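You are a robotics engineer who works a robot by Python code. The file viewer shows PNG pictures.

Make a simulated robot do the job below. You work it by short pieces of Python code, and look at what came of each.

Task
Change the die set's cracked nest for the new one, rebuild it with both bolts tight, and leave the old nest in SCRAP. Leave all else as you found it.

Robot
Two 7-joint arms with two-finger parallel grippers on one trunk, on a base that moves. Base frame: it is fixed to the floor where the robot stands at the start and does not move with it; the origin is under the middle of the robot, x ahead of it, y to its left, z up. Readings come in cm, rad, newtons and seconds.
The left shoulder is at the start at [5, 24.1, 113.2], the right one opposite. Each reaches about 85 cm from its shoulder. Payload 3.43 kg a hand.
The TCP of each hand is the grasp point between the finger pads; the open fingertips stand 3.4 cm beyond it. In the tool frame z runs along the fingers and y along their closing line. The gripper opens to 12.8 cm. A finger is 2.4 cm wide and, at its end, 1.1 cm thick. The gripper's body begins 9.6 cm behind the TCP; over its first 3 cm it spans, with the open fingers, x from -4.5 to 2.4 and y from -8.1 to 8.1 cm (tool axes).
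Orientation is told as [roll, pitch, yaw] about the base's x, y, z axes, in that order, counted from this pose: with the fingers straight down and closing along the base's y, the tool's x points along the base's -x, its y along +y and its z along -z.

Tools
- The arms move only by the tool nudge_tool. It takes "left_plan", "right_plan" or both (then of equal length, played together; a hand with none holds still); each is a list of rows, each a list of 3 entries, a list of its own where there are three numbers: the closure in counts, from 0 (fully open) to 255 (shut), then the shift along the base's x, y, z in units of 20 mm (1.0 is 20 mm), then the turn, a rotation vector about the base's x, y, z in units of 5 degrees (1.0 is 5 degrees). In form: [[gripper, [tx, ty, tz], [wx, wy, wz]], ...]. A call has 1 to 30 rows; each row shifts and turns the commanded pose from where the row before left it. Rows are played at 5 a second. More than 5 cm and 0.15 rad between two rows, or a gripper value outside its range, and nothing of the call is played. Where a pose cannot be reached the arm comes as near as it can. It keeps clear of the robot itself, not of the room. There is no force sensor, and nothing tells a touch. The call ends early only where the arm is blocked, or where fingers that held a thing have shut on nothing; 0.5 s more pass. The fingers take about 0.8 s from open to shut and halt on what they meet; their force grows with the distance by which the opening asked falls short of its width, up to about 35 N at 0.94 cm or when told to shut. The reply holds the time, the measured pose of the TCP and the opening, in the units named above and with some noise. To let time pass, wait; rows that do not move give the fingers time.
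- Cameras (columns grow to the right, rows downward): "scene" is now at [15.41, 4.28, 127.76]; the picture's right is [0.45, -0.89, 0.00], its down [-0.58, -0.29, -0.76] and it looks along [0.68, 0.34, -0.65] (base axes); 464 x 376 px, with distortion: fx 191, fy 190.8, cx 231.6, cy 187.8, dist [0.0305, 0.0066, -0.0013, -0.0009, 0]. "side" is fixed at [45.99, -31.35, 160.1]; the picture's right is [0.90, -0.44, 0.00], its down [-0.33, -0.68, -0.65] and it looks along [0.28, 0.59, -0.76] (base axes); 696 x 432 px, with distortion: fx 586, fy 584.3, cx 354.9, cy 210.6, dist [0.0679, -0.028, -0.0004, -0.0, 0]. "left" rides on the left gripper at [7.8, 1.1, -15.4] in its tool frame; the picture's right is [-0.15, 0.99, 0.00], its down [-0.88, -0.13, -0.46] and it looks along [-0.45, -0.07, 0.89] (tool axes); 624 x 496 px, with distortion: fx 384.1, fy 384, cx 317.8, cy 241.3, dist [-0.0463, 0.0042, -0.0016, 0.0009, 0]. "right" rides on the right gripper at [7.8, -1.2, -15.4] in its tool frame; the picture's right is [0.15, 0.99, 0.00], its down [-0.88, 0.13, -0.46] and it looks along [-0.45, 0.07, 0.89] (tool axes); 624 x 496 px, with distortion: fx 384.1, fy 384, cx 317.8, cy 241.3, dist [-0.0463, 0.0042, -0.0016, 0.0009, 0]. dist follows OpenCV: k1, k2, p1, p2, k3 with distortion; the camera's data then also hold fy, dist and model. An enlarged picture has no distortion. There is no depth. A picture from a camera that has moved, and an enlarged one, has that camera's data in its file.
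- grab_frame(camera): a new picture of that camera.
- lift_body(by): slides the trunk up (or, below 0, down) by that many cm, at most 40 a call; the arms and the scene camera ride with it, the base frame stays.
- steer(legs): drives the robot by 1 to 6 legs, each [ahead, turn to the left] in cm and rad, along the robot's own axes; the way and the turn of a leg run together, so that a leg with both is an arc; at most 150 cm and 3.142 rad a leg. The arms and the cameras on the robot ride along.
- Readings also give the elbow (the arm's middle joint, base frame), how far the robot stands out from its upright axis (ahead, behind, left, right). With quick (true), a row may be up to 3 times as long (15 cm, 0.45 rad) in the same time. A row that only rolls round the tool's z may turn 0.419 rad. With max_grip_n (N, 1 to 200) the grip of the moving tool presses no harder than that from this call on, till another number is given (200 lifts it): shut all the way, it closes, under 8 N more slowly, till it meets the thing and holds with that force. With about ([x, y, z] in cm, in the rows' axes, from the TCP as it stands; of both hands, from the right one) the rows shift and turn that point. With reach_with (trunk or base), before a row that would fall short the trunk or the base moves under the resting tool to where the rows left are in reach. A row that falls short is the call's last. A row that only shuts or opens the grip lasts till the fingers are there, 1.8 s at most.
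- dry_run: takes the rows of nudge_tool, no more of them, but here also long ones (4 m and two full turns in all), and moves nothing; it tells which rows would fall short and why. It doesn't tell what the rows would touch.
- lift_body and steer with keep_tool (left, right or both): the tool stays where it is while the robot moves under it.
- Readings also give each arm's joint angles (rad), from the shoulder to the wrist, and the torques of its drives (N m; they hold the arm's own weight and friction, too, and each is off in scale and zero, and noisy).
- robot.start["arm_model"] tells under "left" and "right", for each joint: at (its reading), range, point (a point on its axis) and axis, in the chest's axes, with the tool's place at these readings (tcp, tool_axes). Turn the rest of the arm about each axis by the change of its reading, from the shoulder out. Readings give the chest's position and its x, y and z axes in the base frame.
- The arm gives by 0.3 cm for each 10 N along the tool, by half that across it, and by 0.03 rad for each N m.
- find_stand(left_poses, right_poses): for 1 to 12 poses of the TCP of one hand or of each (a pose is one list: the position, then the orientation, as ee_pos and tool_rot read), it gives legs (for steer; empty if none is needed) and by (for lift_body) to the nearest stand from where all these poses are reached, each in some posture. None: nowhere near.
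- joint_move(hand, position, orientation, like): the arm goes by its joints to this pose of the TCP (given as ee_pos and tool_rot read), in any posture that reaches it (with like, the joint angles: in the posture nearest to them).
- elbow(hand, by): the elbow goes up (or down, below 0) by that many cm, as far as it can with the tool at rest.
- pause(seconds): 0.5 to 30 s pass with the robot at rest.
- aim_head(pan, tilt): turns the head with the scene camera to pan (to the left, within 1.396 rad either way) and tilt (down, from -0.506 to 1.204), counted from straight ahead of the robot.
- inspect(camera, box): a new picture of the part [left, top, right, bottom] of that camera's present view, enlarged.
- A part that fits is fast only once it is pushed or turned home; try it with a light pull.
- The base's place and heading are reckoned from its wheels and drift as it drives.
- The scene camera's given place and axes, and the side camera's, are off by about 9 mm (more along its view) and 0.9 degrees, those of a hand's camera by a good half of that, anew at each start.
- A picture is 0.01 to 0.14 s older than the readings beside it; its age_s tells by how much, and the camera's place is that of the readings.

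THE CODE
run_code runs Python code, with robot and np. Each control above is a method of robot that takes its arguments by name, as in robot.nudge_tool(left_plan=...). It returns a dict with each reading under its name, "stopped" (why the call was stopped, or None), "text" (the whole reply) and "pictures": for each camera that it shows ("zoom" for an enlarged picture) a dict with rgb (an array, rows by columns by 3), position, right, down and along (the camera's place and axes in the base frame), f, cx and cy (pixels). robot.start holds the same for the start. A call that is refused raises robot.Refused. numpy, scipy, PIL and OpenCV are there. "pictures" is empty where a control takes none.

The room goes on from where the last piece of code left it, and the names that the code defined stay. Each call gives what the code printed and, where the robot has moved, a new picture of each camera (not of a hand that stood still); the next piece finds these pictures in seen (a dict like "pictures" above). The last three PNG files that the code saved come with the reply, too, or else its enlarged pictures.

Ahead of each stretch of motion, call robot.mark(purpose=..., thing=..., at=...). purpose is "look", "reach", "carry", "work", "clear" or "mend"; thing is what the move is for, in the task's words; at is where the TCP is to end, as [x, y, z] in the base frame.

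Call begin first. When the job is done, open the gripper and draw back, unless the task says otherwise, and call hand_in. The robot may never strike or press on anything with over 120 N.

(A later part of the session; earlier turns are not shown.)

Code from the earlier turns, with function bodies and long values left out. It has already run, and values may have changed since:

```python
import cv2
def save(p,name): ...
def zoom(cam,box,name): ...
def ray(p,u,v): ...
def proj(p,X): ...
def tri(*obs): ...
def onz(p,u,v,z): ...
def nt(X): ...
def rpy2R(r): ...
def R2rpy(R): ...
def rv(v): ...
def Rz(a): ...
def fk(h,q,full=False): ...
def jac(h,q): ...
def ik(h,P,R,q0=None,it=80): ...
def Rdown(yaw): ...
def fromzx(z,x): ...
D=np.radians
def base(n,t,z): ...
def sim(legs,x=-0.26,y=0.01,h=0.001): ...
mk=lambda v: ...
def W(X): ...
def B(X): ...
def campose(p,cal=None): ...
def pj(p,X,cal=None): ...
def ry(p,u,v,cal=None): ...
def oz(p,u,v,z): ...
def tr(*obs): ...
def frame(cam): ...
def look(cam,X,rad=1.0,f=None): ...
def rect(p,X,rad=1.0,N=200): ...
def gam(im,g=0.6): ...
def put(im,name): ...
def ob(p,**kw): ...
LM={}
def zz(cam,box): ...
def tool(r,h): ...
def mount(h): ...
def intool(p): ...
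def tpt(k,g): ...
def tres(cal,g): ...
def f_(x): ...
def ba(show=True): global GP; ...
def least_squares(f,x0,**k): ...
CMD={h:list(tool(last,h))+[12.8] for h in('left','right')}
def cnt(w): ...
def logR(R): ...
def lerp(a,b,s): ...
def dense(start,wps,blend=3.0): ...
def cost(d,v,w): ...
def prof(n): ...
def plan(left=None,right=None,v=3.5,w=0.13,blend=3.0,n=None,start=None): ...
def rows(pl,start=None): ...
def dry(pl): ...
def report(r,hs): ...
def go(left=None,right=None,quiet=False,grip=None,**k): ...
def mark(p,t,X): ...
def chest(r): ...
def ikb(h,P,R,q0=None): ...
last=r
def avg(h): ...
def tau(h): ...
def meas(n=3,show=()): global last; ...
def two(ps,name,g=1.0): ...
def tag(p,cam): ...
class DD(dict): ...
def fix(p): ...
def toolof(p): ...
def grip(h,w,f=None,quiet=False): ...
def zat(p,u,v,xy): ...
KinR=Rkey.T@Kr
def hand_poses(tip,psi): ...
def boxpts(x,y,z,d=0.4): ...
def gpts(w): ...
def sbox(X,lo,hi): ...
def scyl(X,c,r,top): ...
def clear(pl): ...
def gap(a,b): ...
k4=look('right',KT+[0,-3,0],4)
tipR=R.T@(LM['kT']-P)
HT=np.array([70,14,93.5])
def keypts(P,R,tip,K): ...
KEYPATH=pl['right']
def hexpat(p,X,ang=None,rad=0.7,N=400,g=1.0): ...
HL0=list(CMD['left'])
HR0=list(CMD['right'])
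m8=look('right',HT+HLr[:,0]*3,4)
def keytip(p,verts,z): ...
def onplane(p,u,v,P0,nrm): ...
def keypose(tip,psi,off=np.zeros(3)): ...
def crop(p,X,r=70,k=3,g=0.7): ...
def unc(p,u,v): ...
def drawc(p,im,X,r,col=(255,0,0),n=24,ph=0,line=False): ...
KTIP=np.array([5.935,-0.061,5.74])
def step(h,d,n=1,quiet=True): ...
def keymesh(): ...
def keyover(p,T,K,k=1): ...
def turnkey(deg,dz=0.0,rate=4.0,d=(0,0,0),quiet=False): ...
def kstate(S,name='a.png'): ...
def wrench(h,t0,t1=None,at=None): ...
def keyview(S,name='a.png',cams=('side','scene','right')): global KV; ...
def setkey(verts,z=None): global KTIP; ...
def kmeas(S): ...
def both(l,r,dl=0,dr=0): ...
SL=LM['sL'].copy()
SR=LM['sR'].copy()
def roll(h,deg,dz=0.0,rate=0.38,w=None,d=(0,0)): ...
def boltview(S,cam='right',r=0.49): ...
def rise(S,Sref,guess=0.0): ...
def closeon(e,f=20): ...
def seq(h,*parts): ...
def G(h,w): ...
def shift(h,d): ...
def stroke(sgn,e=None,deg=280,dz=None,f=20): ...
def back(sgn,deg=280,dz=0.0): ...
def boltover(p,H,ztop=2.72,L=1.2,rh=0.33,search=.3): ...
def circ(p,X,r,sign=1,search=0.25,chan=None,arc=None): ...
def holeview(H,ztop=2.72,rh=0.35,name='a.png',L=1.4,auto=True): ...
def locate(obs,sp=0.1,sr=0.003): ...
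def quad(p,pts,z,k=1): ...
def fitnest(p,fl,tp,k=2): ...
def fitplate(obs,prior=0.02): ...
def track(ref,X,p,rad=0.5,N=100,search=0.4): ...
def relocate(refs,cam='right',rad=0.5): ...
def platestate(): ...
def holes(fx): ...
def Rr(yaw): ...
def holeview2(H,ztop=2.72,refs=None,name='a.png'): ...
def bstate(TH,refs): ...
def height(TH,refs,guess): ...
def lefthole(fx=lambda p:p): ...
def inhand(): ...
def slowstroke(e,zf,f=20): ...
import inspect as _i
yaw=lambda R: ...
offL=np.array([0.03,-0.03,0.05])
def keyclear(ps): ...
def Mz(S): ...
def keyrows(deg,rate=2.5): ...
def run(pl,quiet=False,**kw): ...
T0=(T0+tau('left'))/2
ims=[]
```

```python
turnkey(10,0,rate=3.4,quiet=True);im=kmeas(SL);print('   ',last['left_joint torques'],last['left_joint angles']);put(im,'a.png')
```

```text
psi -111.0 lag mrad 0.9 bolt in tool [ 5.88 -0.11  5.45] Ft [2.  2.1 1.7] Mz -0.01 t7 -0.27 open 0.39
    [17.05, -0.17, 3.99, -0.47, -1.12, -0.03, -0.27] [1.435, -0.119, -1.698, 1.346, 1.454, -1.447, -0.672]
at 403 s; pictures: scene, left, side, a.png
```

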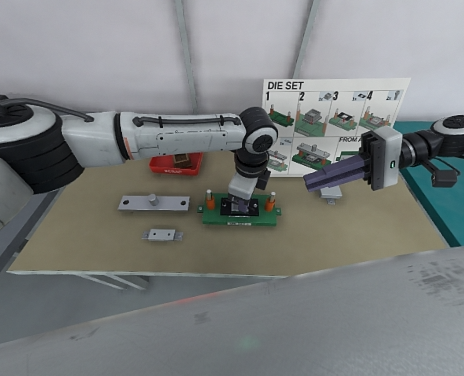

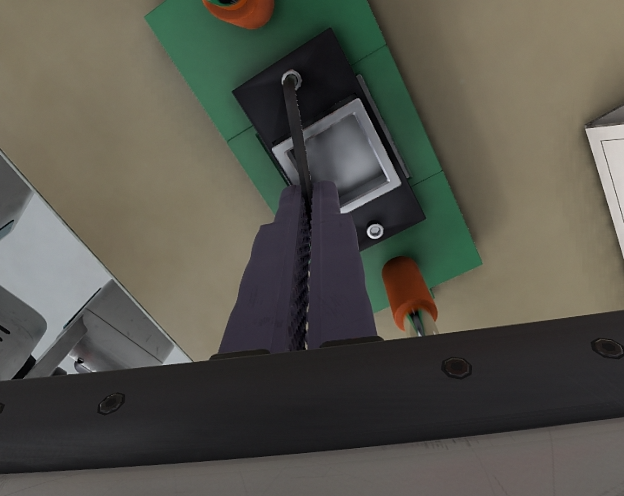

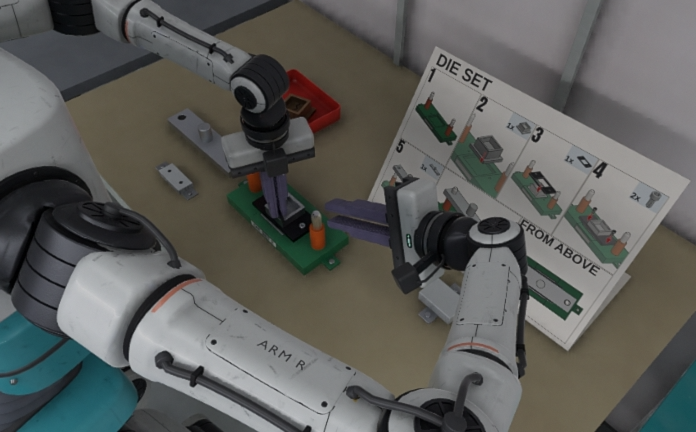

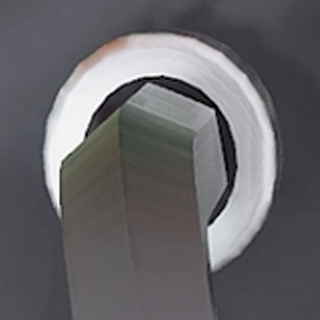

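```python
P,R,w=CMD['left']
Pk,Rk=keypose([72.06,8.90,82.15],D(90),offL)
zt=P[2]+2.2
wp=[(np.r_[P[:2],zt],R,0.0)]+[(np.r_[P[:2]+(Pk-P)[:2]*s,zt],keypose([0,0,0],D(-111+201*s))[1],0.0) for s in (1/3,2/3,1)]+[(Pk,Rk,0.0)]
pl=plan(left=wp,blend=0.7,v=1.2,w=0.145)
clear(pl);keyclear(pl['left']);dry(pl);print(min(gap(p,CMD['right']) for p in pl['left']))
for p in pl['left'][:6]+pl['left'][-5:]: print(np.round(p[0]+p[1]@KTIP,2),yaw(p[1]))
```

```text
left {'base': 3.45, 'nest': 1.06}
[('base', 1.0), ('base', 1.6), ('nest', 1.9), ('nest', 2.3), ('postL', 2.4), ('nest', 2.6), ('nest', 2.6), ('nest', 2.7), ('nest', 2.9), ('base', 2.9), ('base', 2.9), ('base', 3.1), ('base', 3.2), ('base', 3.4), ('base', 3.4), ('base', 3.5), ('base', 3.4), ('base', 3.3), ('base', 3.2), ('base', 3.0), ('nest', 2.8), ('nest', 2.3), ('nest', 2.0), ('nest', 1.8), ('nest', 1.8), ('nest', 2.0), ('nest', 2.0), ('nest', 1.9), ('nest', 1.8), ('base', 1.7)]
dry 30 every row is in reach
4.71
[72.05 18.3  81.41] -111.0
[72.05 18.3  82.  ] -111.0
[72.04 18.31 82.89] -110.8
[71.38 18.6  83.32] -103.6
[70.62 18.81 83.32] -95.4
[69.84 18.91 83.32] -87.3
[70.46  8.92 83.32] 76.1
[71.38  8.88 83.32] 84.3
[72.    8.93 82.98] 89.8
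[72.03  8.93 82.39] 90.0
[72.03  8.93 82.1 ] 90.0
at 403 s; pictures: scene, side
```

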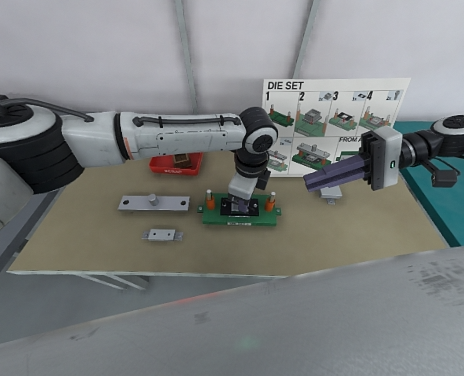

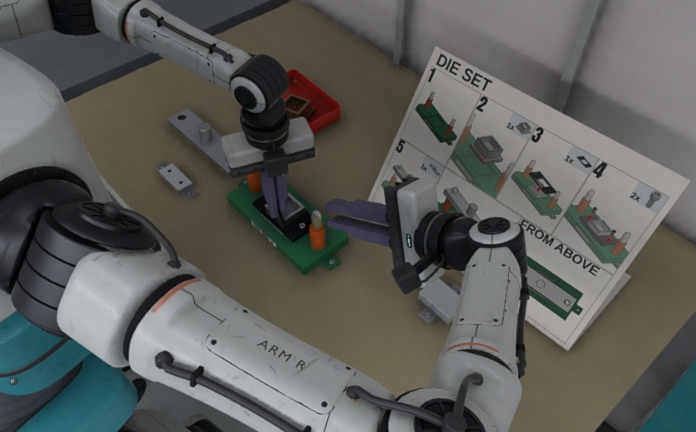

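```python
pl['left'][-1][0]=pl['left'][-1][0]+[0,0,0.15];pl['left'][-2][0]=pl['left'][-2][0]+[0,0,0.12]
mark('reach','right bolt, with the hex key',Pk)
run(pl);T0=tau('left');d=keyview(SR)
```

```text
left t 409.7 P [72.061 14.901 87.84 ] dP [ 0.147 -0.006  0.005] dR mrad [ 4.   1.  -2.3] open 0.39 
   q [1.379, -0.047, -1.583, 1.337, 1.391, -1.513, 2.74] tau [17.63, -1.68, 4.74, 1.71, -0.33, 0.21, -0.07]
bolt - tip [-0.032 -0.112 -0.732] score 7.5 psi 89.9
at 410 s; pictures: scene, left, side, a.png
```

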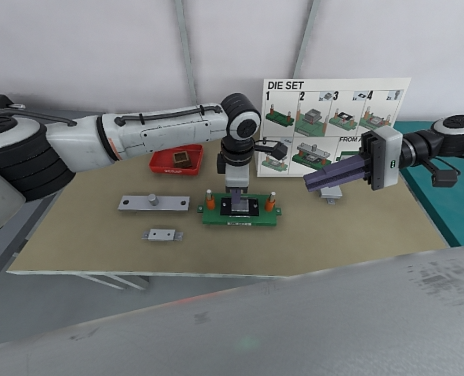

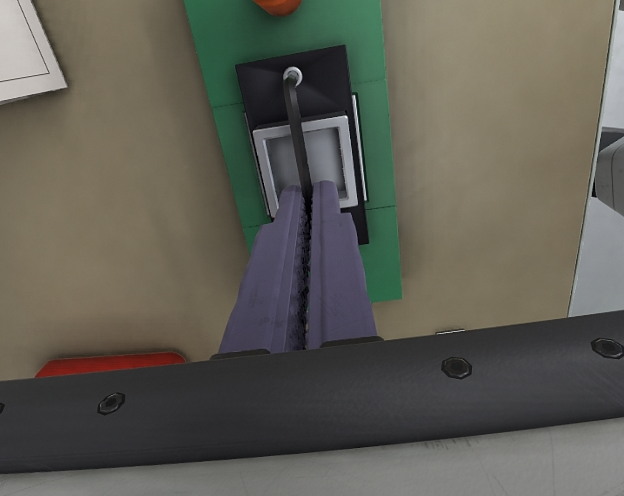

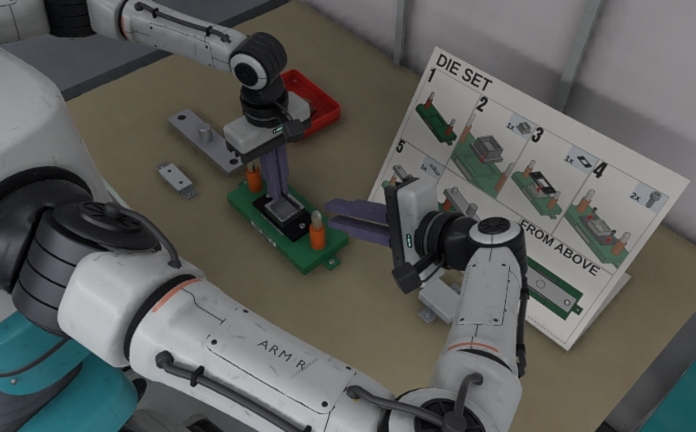

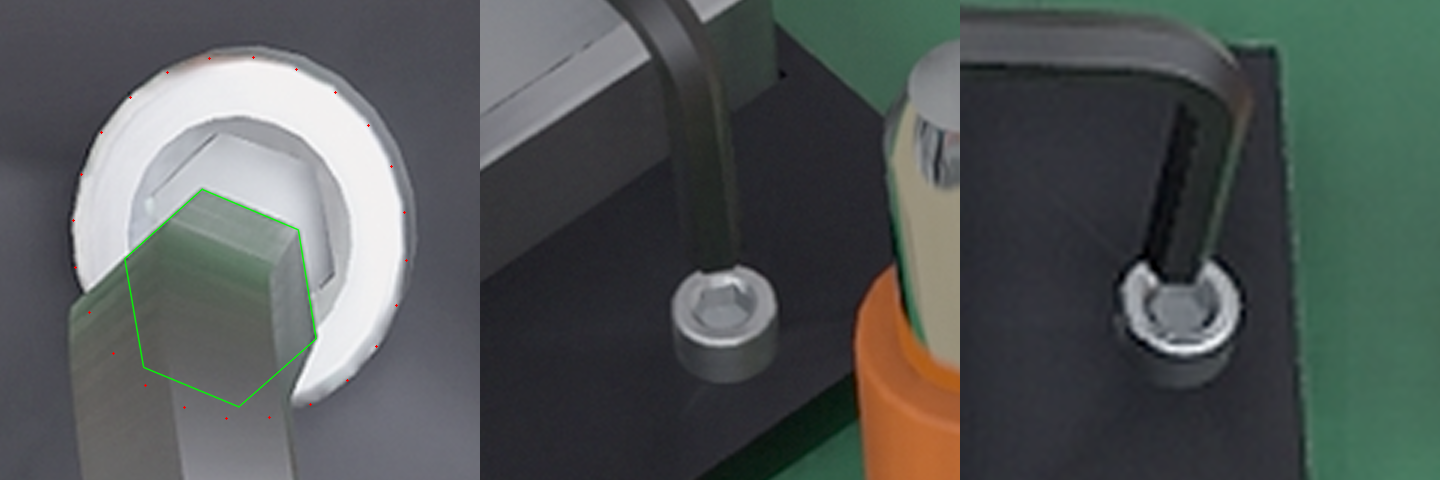

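```python
step('left',[-0.015,-0.09,-0.58],n=2)
T0=tau('left');d=keyview(SR)
```

```text
bolt - tip [-0.036 -0.04  -0.175] score 7.2 psi 89.8
at 410 s; pictures: scene, left, side, a.png
```

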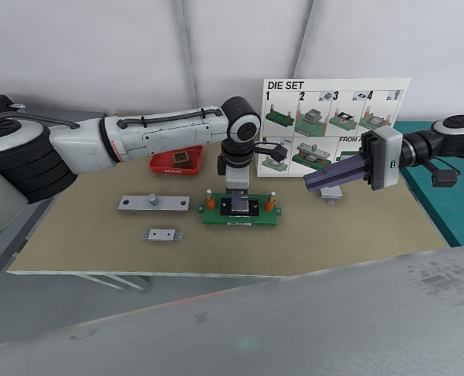

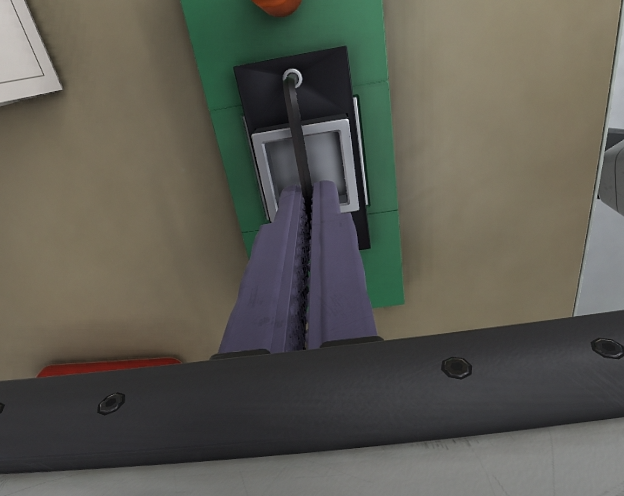

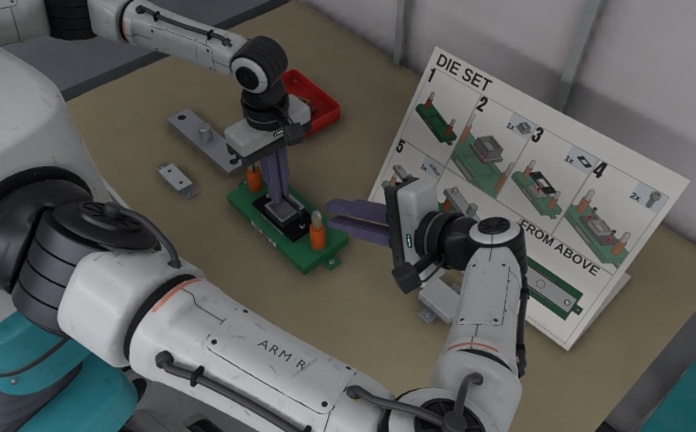

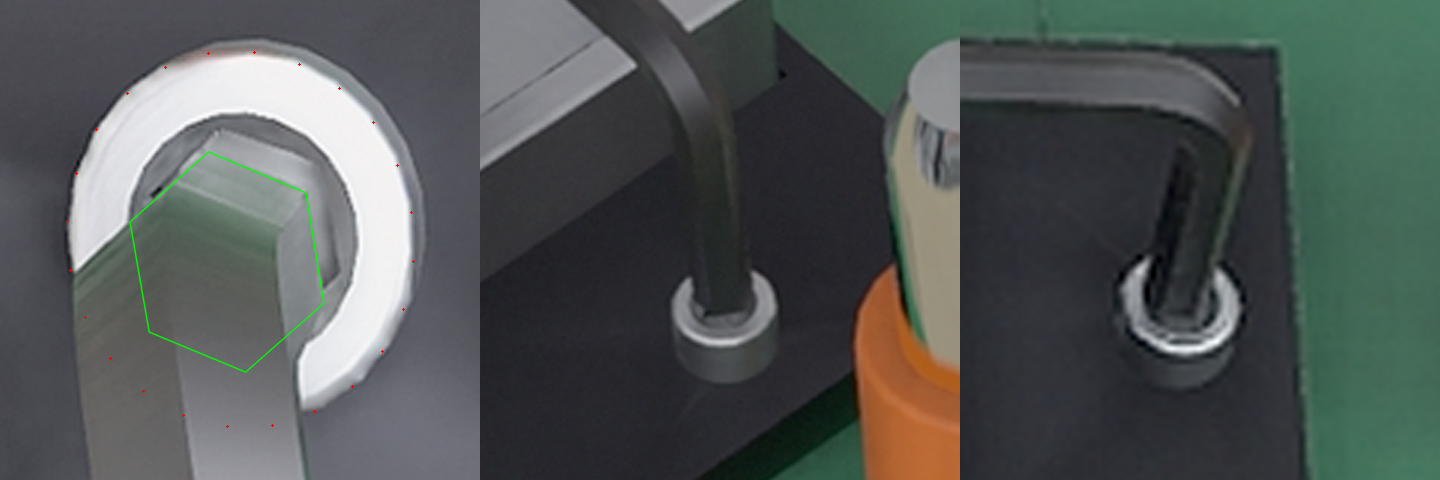

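```python
step('left',[-0.035,-0.045,-0.22],n=1)
d=kstate(SR)
```

```text
F [ 0.6  0.  -0.2] Ftool [ 0.  -0.6  0.2] M at bolt [ 0.   -0.02  0.04]
bolt - tip [-0.048  0.025  0.012] score 7.1 psi 90.3
at 411 s; pictures: scene, side, a.png
```

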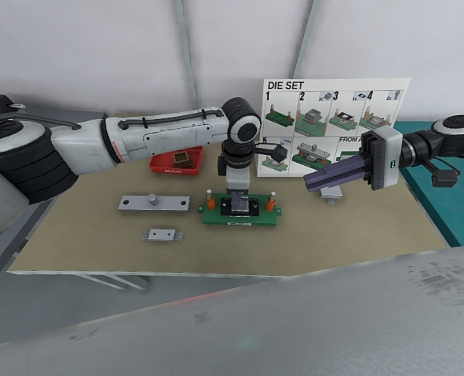

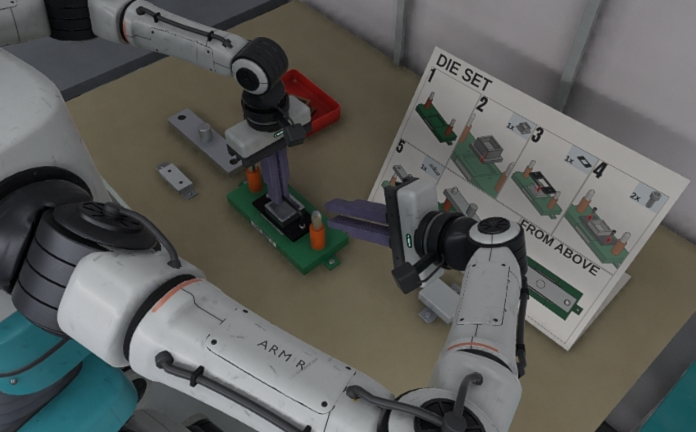

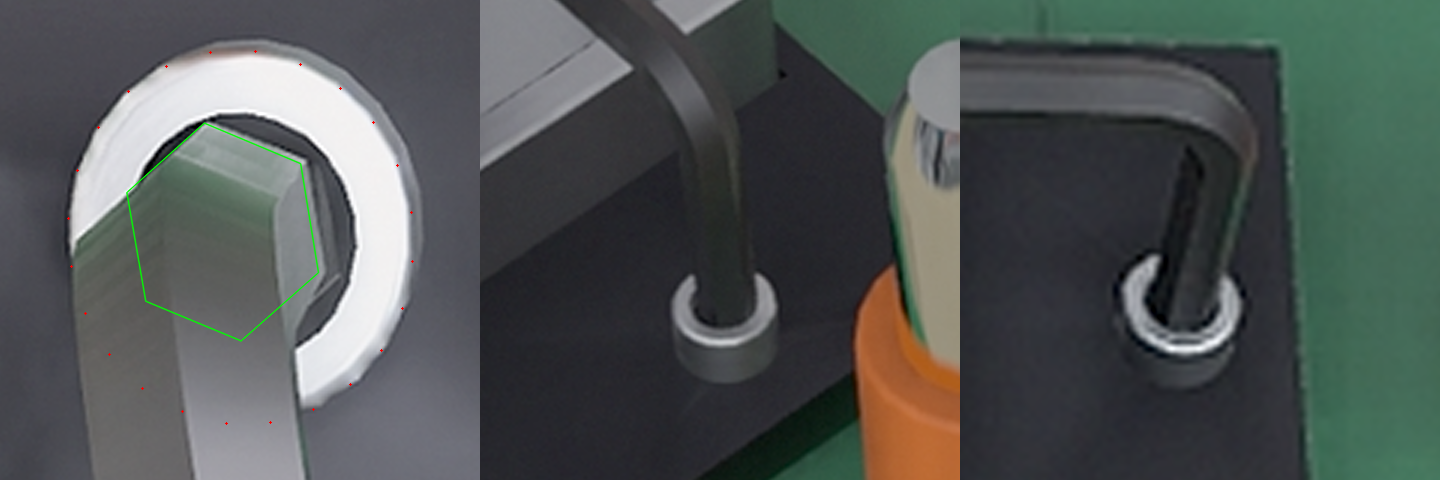

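```python
run(seq('left',shift('left',[-0.05,0.015,-0.06]),shift('left',[0,0,-0.15]),shift('left',[0,0,-0.14])),True)
d=kstate(SR);print(CMD['left'][0])
```

```text
F [ 0.5 -1.3 -2.1] Ftool [ 1.3 -0.5  2.1] M at bolt [-0.02 -0.   -0.08]
bolt - tip [-0.052 -0.001  0.319] score 7.3 psi 90.3
[71.815 14.787 86.685]
at 412 s; pictures: scene, side, a.png
```

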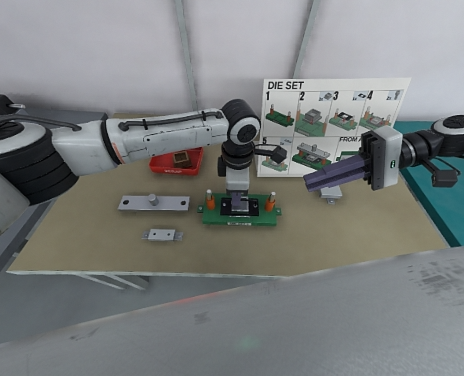

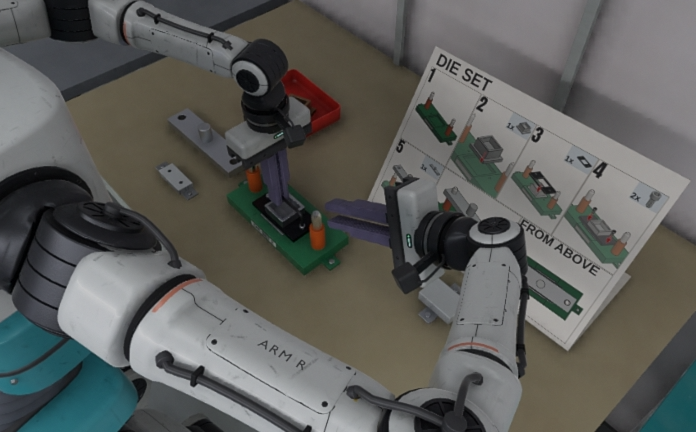

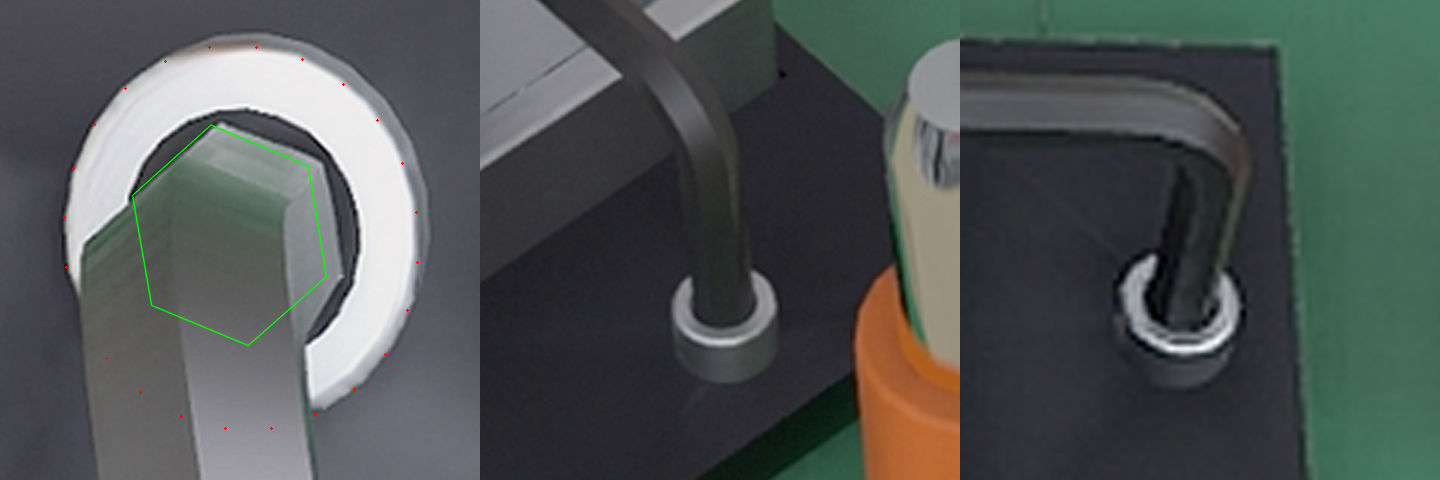

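```python
mark('work','right bolt, with the hex key',keypose(SR-[0,0,.4],D(36))[0])
ims=[]
for dg in (-15,-15,-8,-6,-6,-5,-4):
    turnkey(dg,0,rate=3.8,quiet=True);ims.append(kmeas(SR));print('   ',last['left_joint torques'],last['left_joint angles'])
    if abs(Mz(SR))>1.6 or abs(Mz(SR))<0.5 or last['left_opening']>0.5: break
put(np.hstack(ims[-4:]),'a.png')
```

```text
psi 75.0 lag mrad 16.4 bolt in tool [ 5.89 -0.15  5.45] Ft [ 1.3 -3.4  1.6] Mz -0.79 t7 -0.65 open 0.38
    [18.38, -3.04, 4.73, 1.58, -0.94, 1.06, -0.65] [1.377, -0.091, -1.607, 1.227, 1.412, -1.485, 2.435]
psi 60.0 lag mrad 24.2 bolt in tool [ 5.9  -0.18  5.34] Ft [ 0.9 -3.9  3. ] Mz -0.93 t7 -0.76 open 0.4
    [18.36, -2.95, 4.21, 1.82, -0.84, 1.22, -0.76] [1.381, -0.136, -1.604, 1.126, 1.421, -1.485, 2.126]
psi 52.0 lag mrad 27.8 bolt in tool [ 5.9  -0.17  5.34] Ft [ 1.2 -4.3  3.3] Mz -1.01 t7 -0.82 open 0.4
    [18.23, -3.65, 4.3, 2.29, -0.66, 1.44, -0.82] [1.381, -0.166, -1.602, 1.07, 1.422, -1.484, 1.96]
psi 46.0 lag mrad 25.6 bolt in tool [ 5.9  -0.21  5.31] Ft [ 0.9 -4.2  2.9] Mz -1.16 t7 -0.98 open 0.41
    [18.08, -4.35, 4.43, 1.8, -0.56, 1.42, -0.98] [1.381, -0.19, -1.6, 1.025, 1.422, -1.484, 1.834]
psi 40.0 lag mrad 30.3 bolt in tool [ 5.89 -0.24  5.34] Ft [ 0.1 -3.2  3. ] Mz -1.29 t7 -1.17 open 0.41
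    [17.65, -3.99, 4.15, 1.52, -0.58, 1.12, -1.17] [1.381, -0.211, -1.599, 0.988, 1.422, -1.482, 1.716]
psi 35.0 lag mrad 27.6 bolt in tool [ 5.89 -0.25  5.3 ] Ft [ 0.6 -4.1  4.1] Mz -1.17 t7 -0.99 open 0.41
    [17.35, -4.21, 4.13, 2.37, -0.45, 1.41, -0.99] [1.381, -0.239, -1.599, 0.942, 1.424, -1.484, 1.609]
psi 31.0 lag mrad 29.4 bolt in tool [ 5.89 -0.27  5.3 ] Ft [ 0.5 -4.9  3.4] Mz -1.42 t7 -1.2 open 0.44
    [17.79, -5.42, 4.47, 2.38, -0.36, 1.63, -1.2] [1.379, -0.262, -1.597, 0.902, 1.426, -1.487, 1.524]
at 419 s; pictures: scene, left, side, a.png
```

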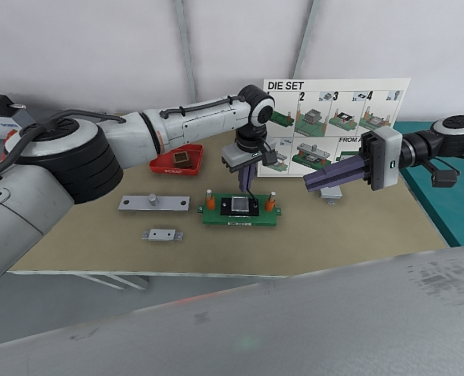

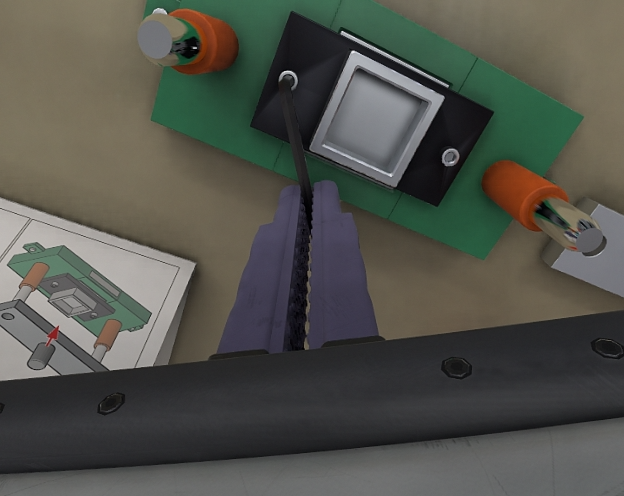

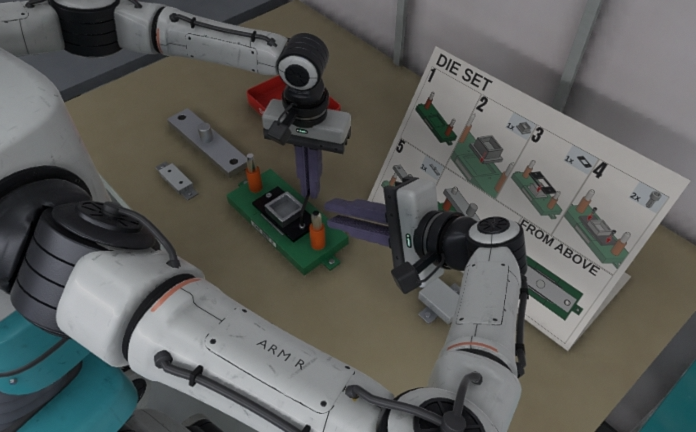

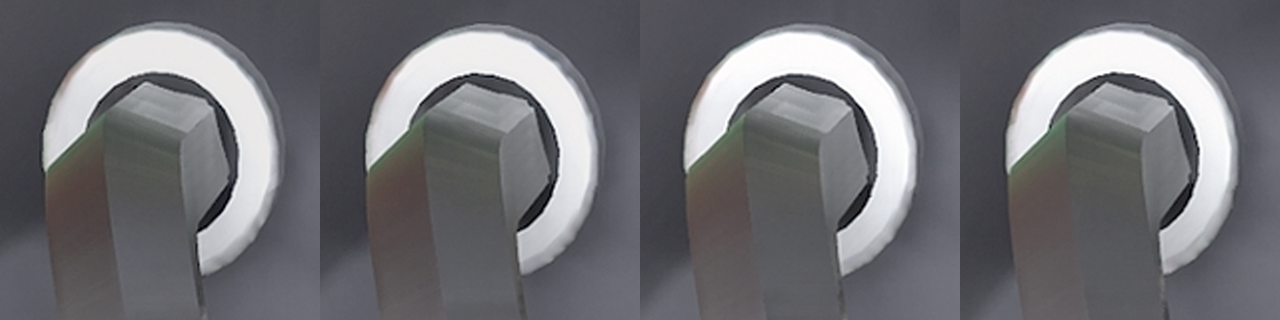

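```python
turnkey(-5,0,rate=2.5,quiet=True);i1=kmeas(SR)
turnkey(9,0,rate=3,quiet=True);i2=kmeas(SR);print('   ',last['left_joint torques'],last['left_joint angles']);put(np.hstack([i1,i2]),'a.png')
print(KEYPATH if not isinstance(KEYPATH,dict) else {h:len(p) for h,p in KEYPATH.items()})
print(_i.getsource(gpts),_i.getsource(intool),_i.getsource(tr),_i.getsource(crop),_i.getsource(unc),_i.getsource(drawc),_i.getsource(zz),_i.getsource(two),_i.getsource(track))
print(LM)
```

```text
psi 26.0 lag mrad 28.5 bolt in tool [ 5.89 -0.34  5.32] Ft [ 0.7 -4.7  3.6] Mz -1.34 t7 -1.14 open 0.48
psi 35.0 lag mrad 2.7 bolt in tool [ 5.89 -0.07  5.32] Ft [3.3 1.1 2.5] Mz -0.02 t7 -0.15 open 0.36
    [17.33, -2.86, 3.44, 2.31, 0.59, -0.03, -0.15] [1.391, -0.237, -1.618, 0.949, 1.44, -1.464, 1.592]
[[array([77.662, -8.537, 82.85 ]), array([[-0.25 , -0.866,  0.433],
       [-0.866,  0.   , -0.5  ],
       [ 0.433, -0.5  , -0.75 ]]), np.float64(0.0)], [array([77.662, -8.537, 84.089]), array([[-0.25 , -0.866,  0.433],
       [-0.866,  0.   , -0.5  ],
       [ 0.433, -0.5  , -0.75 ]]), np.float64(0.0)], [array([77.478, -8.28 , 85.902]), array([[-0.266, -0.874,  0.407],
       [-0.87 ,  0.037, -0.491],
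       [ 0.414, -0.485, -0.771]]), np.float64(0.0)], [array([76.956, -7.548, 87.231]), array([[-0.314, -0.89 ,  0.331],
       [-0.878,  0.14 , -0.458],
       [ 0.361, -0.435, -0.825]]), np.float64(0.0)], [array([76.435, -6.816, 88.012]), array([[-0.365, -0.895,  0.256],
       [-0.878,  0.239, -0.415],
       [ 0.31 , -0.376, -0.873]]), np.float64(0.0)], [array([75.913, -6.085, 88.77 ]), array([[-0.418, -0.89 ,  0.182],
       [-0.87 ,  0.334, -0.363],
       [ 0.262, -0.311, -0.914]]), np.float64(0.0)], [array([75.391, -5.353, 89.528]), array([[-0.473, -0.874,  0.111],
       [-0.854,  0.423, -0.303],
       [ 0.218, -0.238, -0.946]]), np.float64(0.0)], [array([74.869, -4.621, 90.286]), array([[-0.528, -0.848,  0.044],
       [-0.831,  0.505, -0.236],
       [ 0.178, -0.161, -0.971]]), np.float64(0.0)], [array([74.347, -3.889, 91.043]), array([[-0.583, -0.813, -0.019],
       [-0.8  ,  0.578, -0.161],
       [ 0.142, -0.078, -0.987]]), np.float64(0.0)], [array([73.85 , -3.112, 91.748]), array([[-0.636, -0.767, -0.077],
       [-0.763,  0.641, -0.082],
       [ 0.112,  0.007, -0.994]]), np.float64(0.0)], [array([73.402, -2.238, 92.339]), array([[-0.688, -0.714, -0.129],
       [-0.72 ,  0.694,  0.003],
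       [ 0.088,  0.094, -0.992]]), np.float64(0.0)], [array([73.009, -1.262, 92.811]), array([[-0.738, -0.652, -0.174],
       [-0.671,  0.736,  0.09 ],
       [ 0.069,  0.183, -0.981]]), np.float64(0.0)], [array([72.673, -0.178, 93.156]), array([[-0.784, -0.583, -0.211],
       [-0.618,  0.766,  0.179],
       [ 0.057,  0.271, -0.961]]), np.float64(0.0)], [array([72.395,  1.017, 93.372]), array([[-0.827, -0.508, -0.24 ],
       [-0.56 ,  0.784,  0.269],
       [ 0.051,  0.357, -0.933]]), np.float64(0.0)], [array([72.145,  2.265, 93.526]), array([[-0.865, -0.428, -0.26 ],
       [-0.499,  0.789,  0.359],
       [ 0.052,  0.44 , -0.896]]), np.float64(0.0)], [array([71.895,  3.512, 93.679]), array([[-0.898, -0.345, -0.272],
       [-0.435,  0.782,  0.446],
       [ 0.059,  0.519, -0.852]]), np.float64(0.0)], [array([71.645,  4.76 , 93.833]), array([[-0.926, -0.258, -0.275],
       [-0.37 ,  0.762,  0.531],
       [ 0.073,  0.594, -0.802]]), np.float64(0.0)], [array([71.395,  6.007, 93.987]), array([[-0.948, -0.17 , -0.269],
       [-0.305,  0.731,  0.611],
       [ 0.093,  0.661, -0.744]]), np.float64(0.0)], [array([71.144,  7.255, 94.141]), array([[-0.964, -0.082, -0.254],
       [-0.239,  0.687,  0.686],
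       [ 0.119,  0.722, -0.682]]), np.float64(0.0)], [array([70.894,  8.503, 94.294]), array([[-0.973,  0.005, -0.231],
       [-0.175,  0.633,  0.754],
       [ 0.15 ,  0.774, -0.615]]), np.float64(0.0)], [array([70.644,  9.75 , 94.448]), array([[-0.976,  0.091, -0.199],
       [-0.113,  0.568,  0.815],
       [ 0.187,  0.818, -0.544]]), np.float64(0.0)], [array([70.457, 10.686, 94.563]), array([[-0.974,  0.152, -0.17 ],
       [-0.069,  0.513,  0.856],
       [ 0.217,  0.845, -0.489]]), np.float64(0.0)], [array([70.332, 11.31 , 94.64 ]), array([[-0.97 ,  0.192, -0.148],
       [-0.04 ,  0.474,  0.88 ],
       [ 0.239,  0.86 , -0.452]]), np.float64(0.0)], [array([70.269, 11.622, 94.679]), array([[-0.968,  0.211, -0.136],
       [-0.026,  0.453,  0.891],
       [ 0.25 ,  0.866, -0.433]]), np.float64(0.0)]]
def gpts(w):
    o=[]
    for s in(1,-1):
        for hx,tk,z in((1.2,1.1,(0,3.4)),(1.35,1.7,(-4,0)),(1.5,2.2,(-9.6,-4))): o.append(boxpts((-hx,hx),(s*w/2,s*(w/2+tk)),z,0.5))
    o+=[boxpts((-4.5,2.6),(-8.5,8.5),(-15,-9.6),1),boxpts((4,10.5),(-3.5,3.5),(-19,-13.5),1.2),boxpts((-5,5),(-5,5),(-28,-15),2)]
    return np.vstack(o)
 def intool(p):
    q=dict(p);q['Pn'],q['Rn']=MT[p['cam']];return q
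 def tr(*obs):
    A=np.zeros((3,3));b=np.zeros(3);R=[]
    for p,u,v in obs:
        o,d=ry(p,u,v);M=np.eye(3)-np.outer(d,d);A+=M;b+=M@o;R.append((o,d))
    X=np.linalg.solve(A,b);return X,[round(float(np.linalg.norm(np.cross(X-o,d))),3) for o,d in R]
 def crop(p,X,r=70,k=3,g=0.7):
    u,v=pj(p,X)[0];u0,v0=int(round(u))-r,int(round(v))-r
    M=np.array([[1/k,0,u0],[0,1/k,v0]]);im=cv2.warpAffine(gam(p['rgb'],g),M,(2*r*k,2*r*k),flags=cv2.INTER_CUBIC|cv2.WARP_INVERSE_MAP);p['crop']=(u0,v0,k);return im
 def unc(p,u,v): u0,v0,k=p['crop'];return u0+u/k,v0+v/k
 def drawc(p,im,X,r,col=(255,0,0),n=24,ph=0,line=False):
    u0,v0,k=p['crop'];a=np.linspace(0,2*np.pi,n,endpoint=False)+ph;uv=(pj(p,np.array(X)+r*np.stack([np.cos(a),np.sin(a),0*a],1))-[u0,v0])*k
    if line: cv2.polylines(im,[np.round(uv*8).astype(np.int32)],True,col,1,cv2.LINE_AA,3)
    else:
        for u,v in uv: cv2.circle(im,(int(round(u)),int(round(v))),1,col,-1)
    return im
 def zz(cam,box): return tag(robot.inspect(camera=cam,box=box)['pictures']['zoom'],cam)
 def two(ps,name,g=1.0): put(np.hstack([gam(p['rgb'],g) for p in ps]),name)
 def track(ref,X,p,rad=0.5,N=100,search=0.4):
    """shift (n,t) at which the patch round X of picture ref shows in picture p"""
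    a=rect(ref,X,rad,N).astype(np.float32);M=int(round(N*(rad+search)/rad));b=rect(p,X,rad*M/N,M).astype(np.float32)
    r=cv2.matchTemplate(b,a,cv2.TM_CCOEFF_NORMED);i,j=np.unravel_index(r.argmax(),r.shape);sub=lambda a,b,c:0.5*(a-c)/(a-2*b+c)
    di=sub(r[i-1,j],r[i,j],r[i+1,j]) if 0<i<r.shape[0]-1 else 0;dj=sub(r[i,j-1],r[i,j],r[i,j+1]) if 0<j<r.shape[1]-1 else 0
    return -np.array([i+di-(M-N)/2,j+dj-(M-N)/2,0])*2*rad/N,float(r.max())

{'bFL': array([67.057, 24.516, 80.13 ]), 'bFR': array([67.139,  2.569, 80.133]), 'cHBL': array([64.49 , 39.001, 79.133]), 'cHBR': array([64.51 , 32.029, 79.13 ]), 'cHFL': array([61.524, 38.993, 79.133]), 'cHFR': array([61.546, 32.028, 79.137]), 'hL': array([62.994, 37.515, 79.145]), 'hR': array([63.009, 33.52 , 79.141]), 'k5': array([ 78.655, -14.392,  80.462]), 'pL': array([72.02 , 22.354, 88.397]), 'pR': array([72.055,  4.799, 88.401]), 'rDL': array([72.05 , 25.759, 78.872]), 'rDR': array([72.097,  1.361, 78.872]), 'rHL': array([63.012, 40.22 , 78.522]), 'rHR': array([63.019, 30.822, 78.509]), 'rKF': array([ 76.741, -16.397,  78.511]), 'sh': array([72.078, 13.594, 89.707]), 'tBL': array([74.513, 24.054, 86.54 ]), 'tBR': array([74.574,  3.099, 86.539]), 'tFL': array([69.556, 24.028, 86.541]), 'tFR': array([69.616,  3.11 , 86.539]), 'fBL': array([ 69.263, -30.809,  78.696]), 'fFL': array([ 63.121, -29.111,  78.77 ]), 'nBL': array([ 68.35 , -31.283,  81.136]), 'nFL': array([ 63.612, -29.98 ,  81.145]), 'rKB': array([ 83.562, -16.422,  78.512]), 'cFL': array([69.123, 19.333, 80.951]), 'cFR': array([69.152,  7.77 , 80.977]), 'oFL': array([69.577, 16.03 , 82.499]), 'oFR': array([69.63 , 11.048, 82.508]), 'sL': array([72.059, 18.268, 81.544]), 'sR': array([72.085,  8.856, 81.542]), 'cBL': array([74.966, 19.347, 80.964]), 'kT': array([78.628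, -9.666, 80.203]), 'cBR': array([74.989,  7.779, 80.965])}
at 420 s; pictures: scene, side, a.png
```

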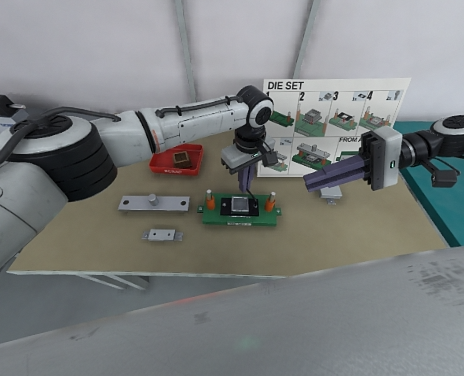

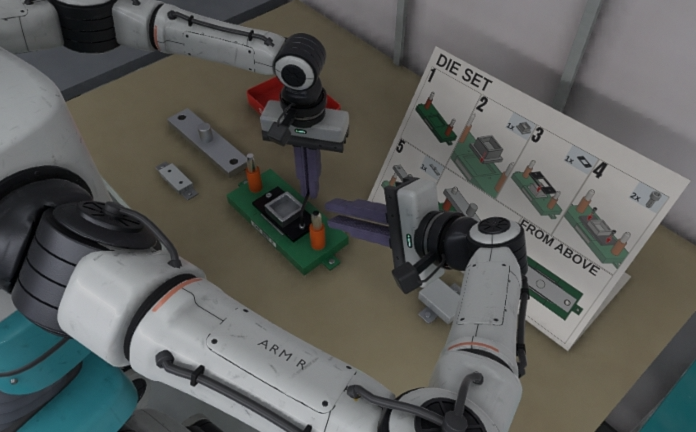

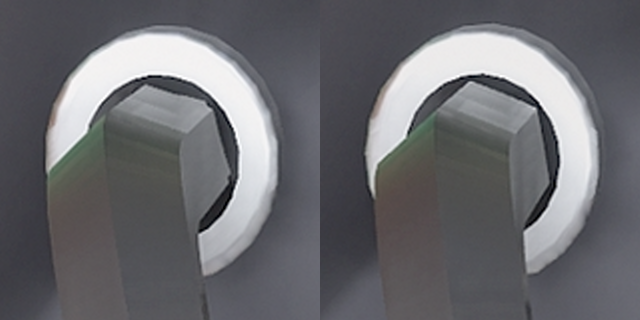

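```python
P,R,w=CMD['left']
ll=plan(left=[(P+[0,0,4.0],R,0.0),(HL0[0],HL0[1],0.0)],blend=1.5,v=2.2)['left']
PRE=HR0[0]-HR0[1][:,2]*3.0
rr=plan(right=[(PRE-HR0[1][:,2]*3.0,HR0[1],1.4),(PRE,HR0[1],1.4)],v=2.2)['right']
pl=both(ll,rr,dr=len(ll)-len(rr)+1);clear(pl);keyclear(pl['left']);dry(pl);print([gap(a,b) for a,b in zip(pl['left'],pl['right'])])
mark('carry','hex key',HL0[0])
run(pl)
for k,v_ in list(globals().items()):
    if isinstance(v_,dict) and 'rgb' in v_ and k[0] in 'kmns' and 'cam' in v_:
        try: print(k,v_['cam'],np.round(toolof(v_)[0],1) if v_['cam'] in('left','right') else '',round(v_['f']))
        except Exception as ex: print(k,ex)
```

```text
left {'base': 3.66, 'nest': 1.4}
right {}
[('base', 1.2), ('nest', 1.9), ('nest', 2.5), ('nest', 3.1), ('nest', 3.5), ('nest', 4.4), ('nest', 5.6), ('nest', 6.7), ('postL', 7.9), ('postL', 8.2), ('postL', 8.5), ('postL', 8.8), ('postL', 9.0), ('postL', 9.0)]
dry 14 every row is in reach
[5.68, 6.43, 7.71, 8.5, 7.39, 6.7, 6.19, 5.66, 4.99, 4.31, 3.11, 2.38, 2.12, 1.87]
left t 423.5 P [66.945 15.35  95.73 ] dP [-0.124  0.052 -0.04 ] dR mrad [-5.2 -4.2  2.9] open 0.36 
   q [1.545, 0.023, -1.539, 1.606, 1.545, -1.597, 0.929] tau [17.04, 0.31, 5.18, 0.25, -0.27, 0.12, -0.12]
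right t 423.5 P [70.79   8.924 96.1  ] dP [ 0.113 -0.025  0.122] dR mrad [ 7.6 -0.5  3.3] open 1.45 
   q [0.922, 1.243, -1.243, 1.939, 2.424, -0.806, 0.433] tau [8.19, 5.38, 5.66, 1.53, 0.71, 0.09, 0.01]
sc1 scene  934
sd1 side  3526
s_ scene  1152
k1 right [76.3 -7.3 83.8] 2252
k2 right [76.3 -7.3 83.8] 1616
s1 left [68.6 23.9 99.2] 2297
s2 left [68.6 23.9 99.2] 2266
s3 left [68.6 23.9 99.2] 2296
s4 left [68.6 23.9 99.2] 2268
k3 right [77.6 -8.4 82.2] 1269
k4 right [77.5 -8.4 82.2] 1276
k5 side  3527
m1 left [67.1 15.2 99.1] 2294
m2 left [67.1 15.2 99.1] 2279
m3 right [70.4 11.6 94.7] 841
m4 side  3530
n1 left [67.1 15.2 99.1] 2270
n2 left [67.1 15.2 99.1] 2278
n3 right [70.4 11.6 94.7] 2191
n4 right [70.4 11.6 94.7] 2265
n5 right [70.4 11.6 94.7] 2242
n6 left [67.1 15.2 99.1] 2233
m5 left [67.  15.2 95.9] 1899
m6 side  3530
m7 left [67.  15.2 95.9] 1883
m8 right [70.3 11.7 94.7] 1269
sh side  4582
sc_ scene  1154
s1_ scene  1147
s2_ side  2968
s3_ scene  1152
s4_ side  3522
s5_ scene  1152
at 424 s; pictures: scene, right, left, side
```

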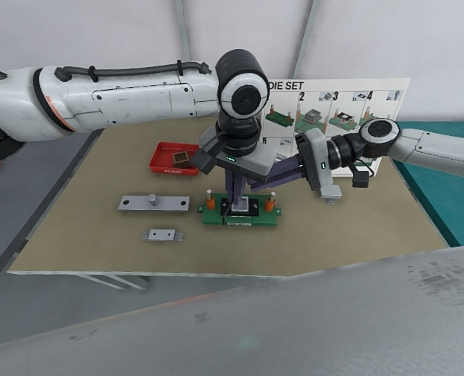

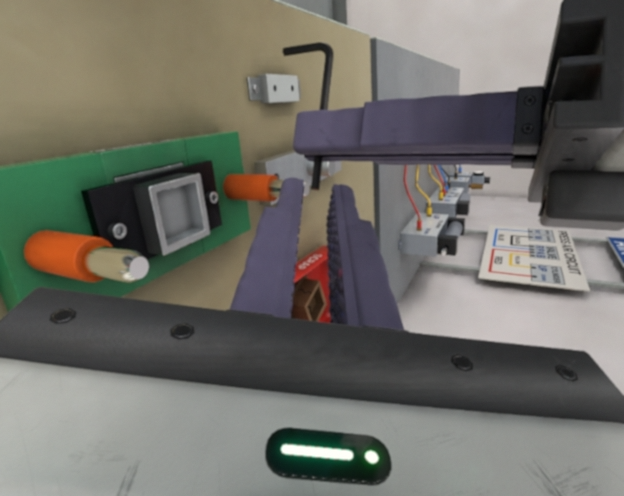

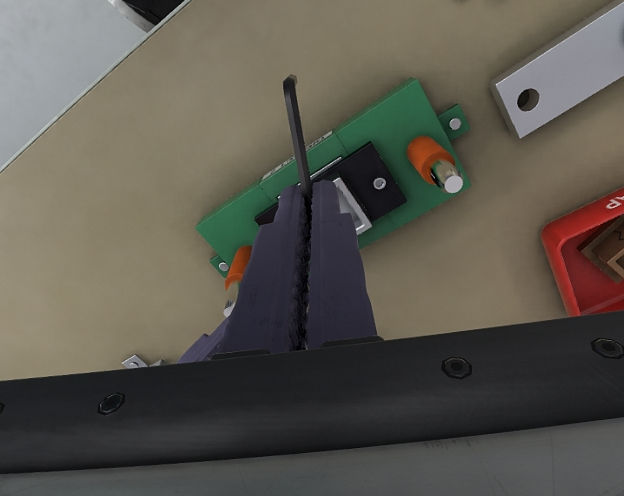

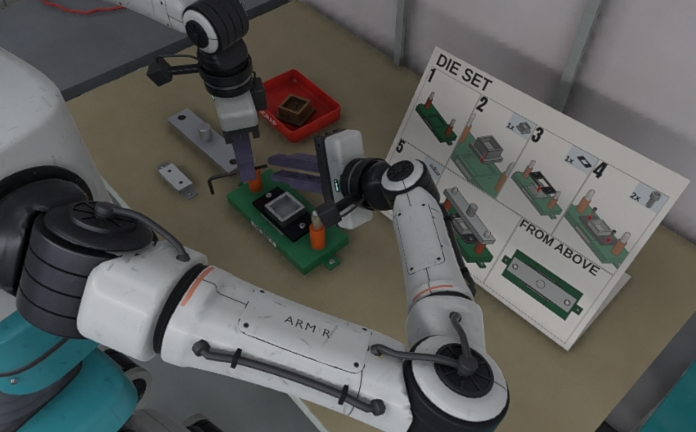

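```python
def toolcrop(v,Xt,r=150,k=1.5):
    P,R=toolof(v);X=P+R@np.array(Xt);s=v['f']/1500;rr_=int(r*s);im=crop(v,X,r=rr_,k=2,g=.7);u0,v0,kk=v['crop']
    for dx in np.arange(0,3.1,1):
        u,w_=(pj(v,X+R@KinR[:,0]*dx)[0]-[u0,v0])*kk;cv2.circle(im,(int(u),int(w_)),3,(0,255,0),-1)
    return cv2.resize(im,(480,480))
P,R=avg('right');v=look('right',P+R@(tipR+[0,0,3]),3.0)
put(np.hstack([toolcrop(v,tipR+[0,0,3]),toolcrop(m8,tipR),toolcrop(k4,tipR)]),'a.png')
```

```text
at 424 s; pictures: a.png
```

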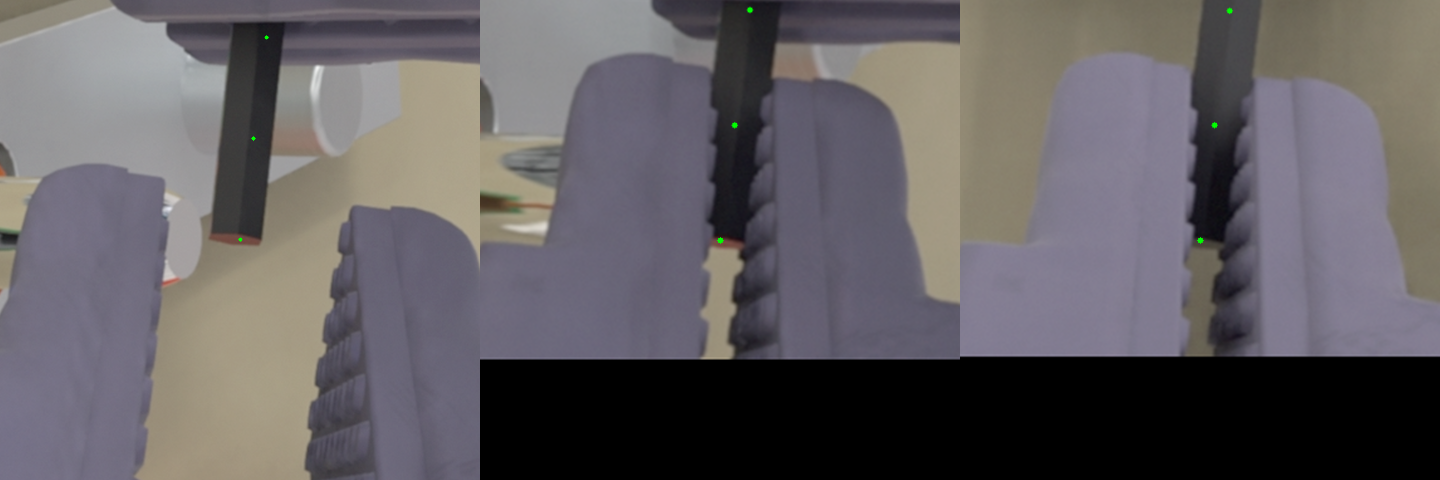

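```python
tg=HR0[0]-HR0[1][:,1]*0.07
mark('reach','hex key',tg)
go(right=[(tg,HR0[1],1.4)],v=1.2)
P,R=avg('right');v=look('right',P+R@(tipR),3.0)
put(np.hstack([toolcrop(v,tipR),toolcrop(m8,tipR),cv2.resize(crop(look('side',HT,4),HT,r=160,k=2),(480,480))]),'a.png')
```

```text
right t 424.8 P [70.305 11.481 94.75 ] dP [ 0.05  -0.109  0.132] dR mrad [ 7.6 -0.5  3.3] open 1.45 
   q [0.916, 1.171, -1.269, 1.943, 2.354, -0.74, 0.483] tau [8.96, 4.94, 5.61, 2.43, 0.64, 0.17, 0.02]
at 425 s; pictures: scene, right, side, a.png
```

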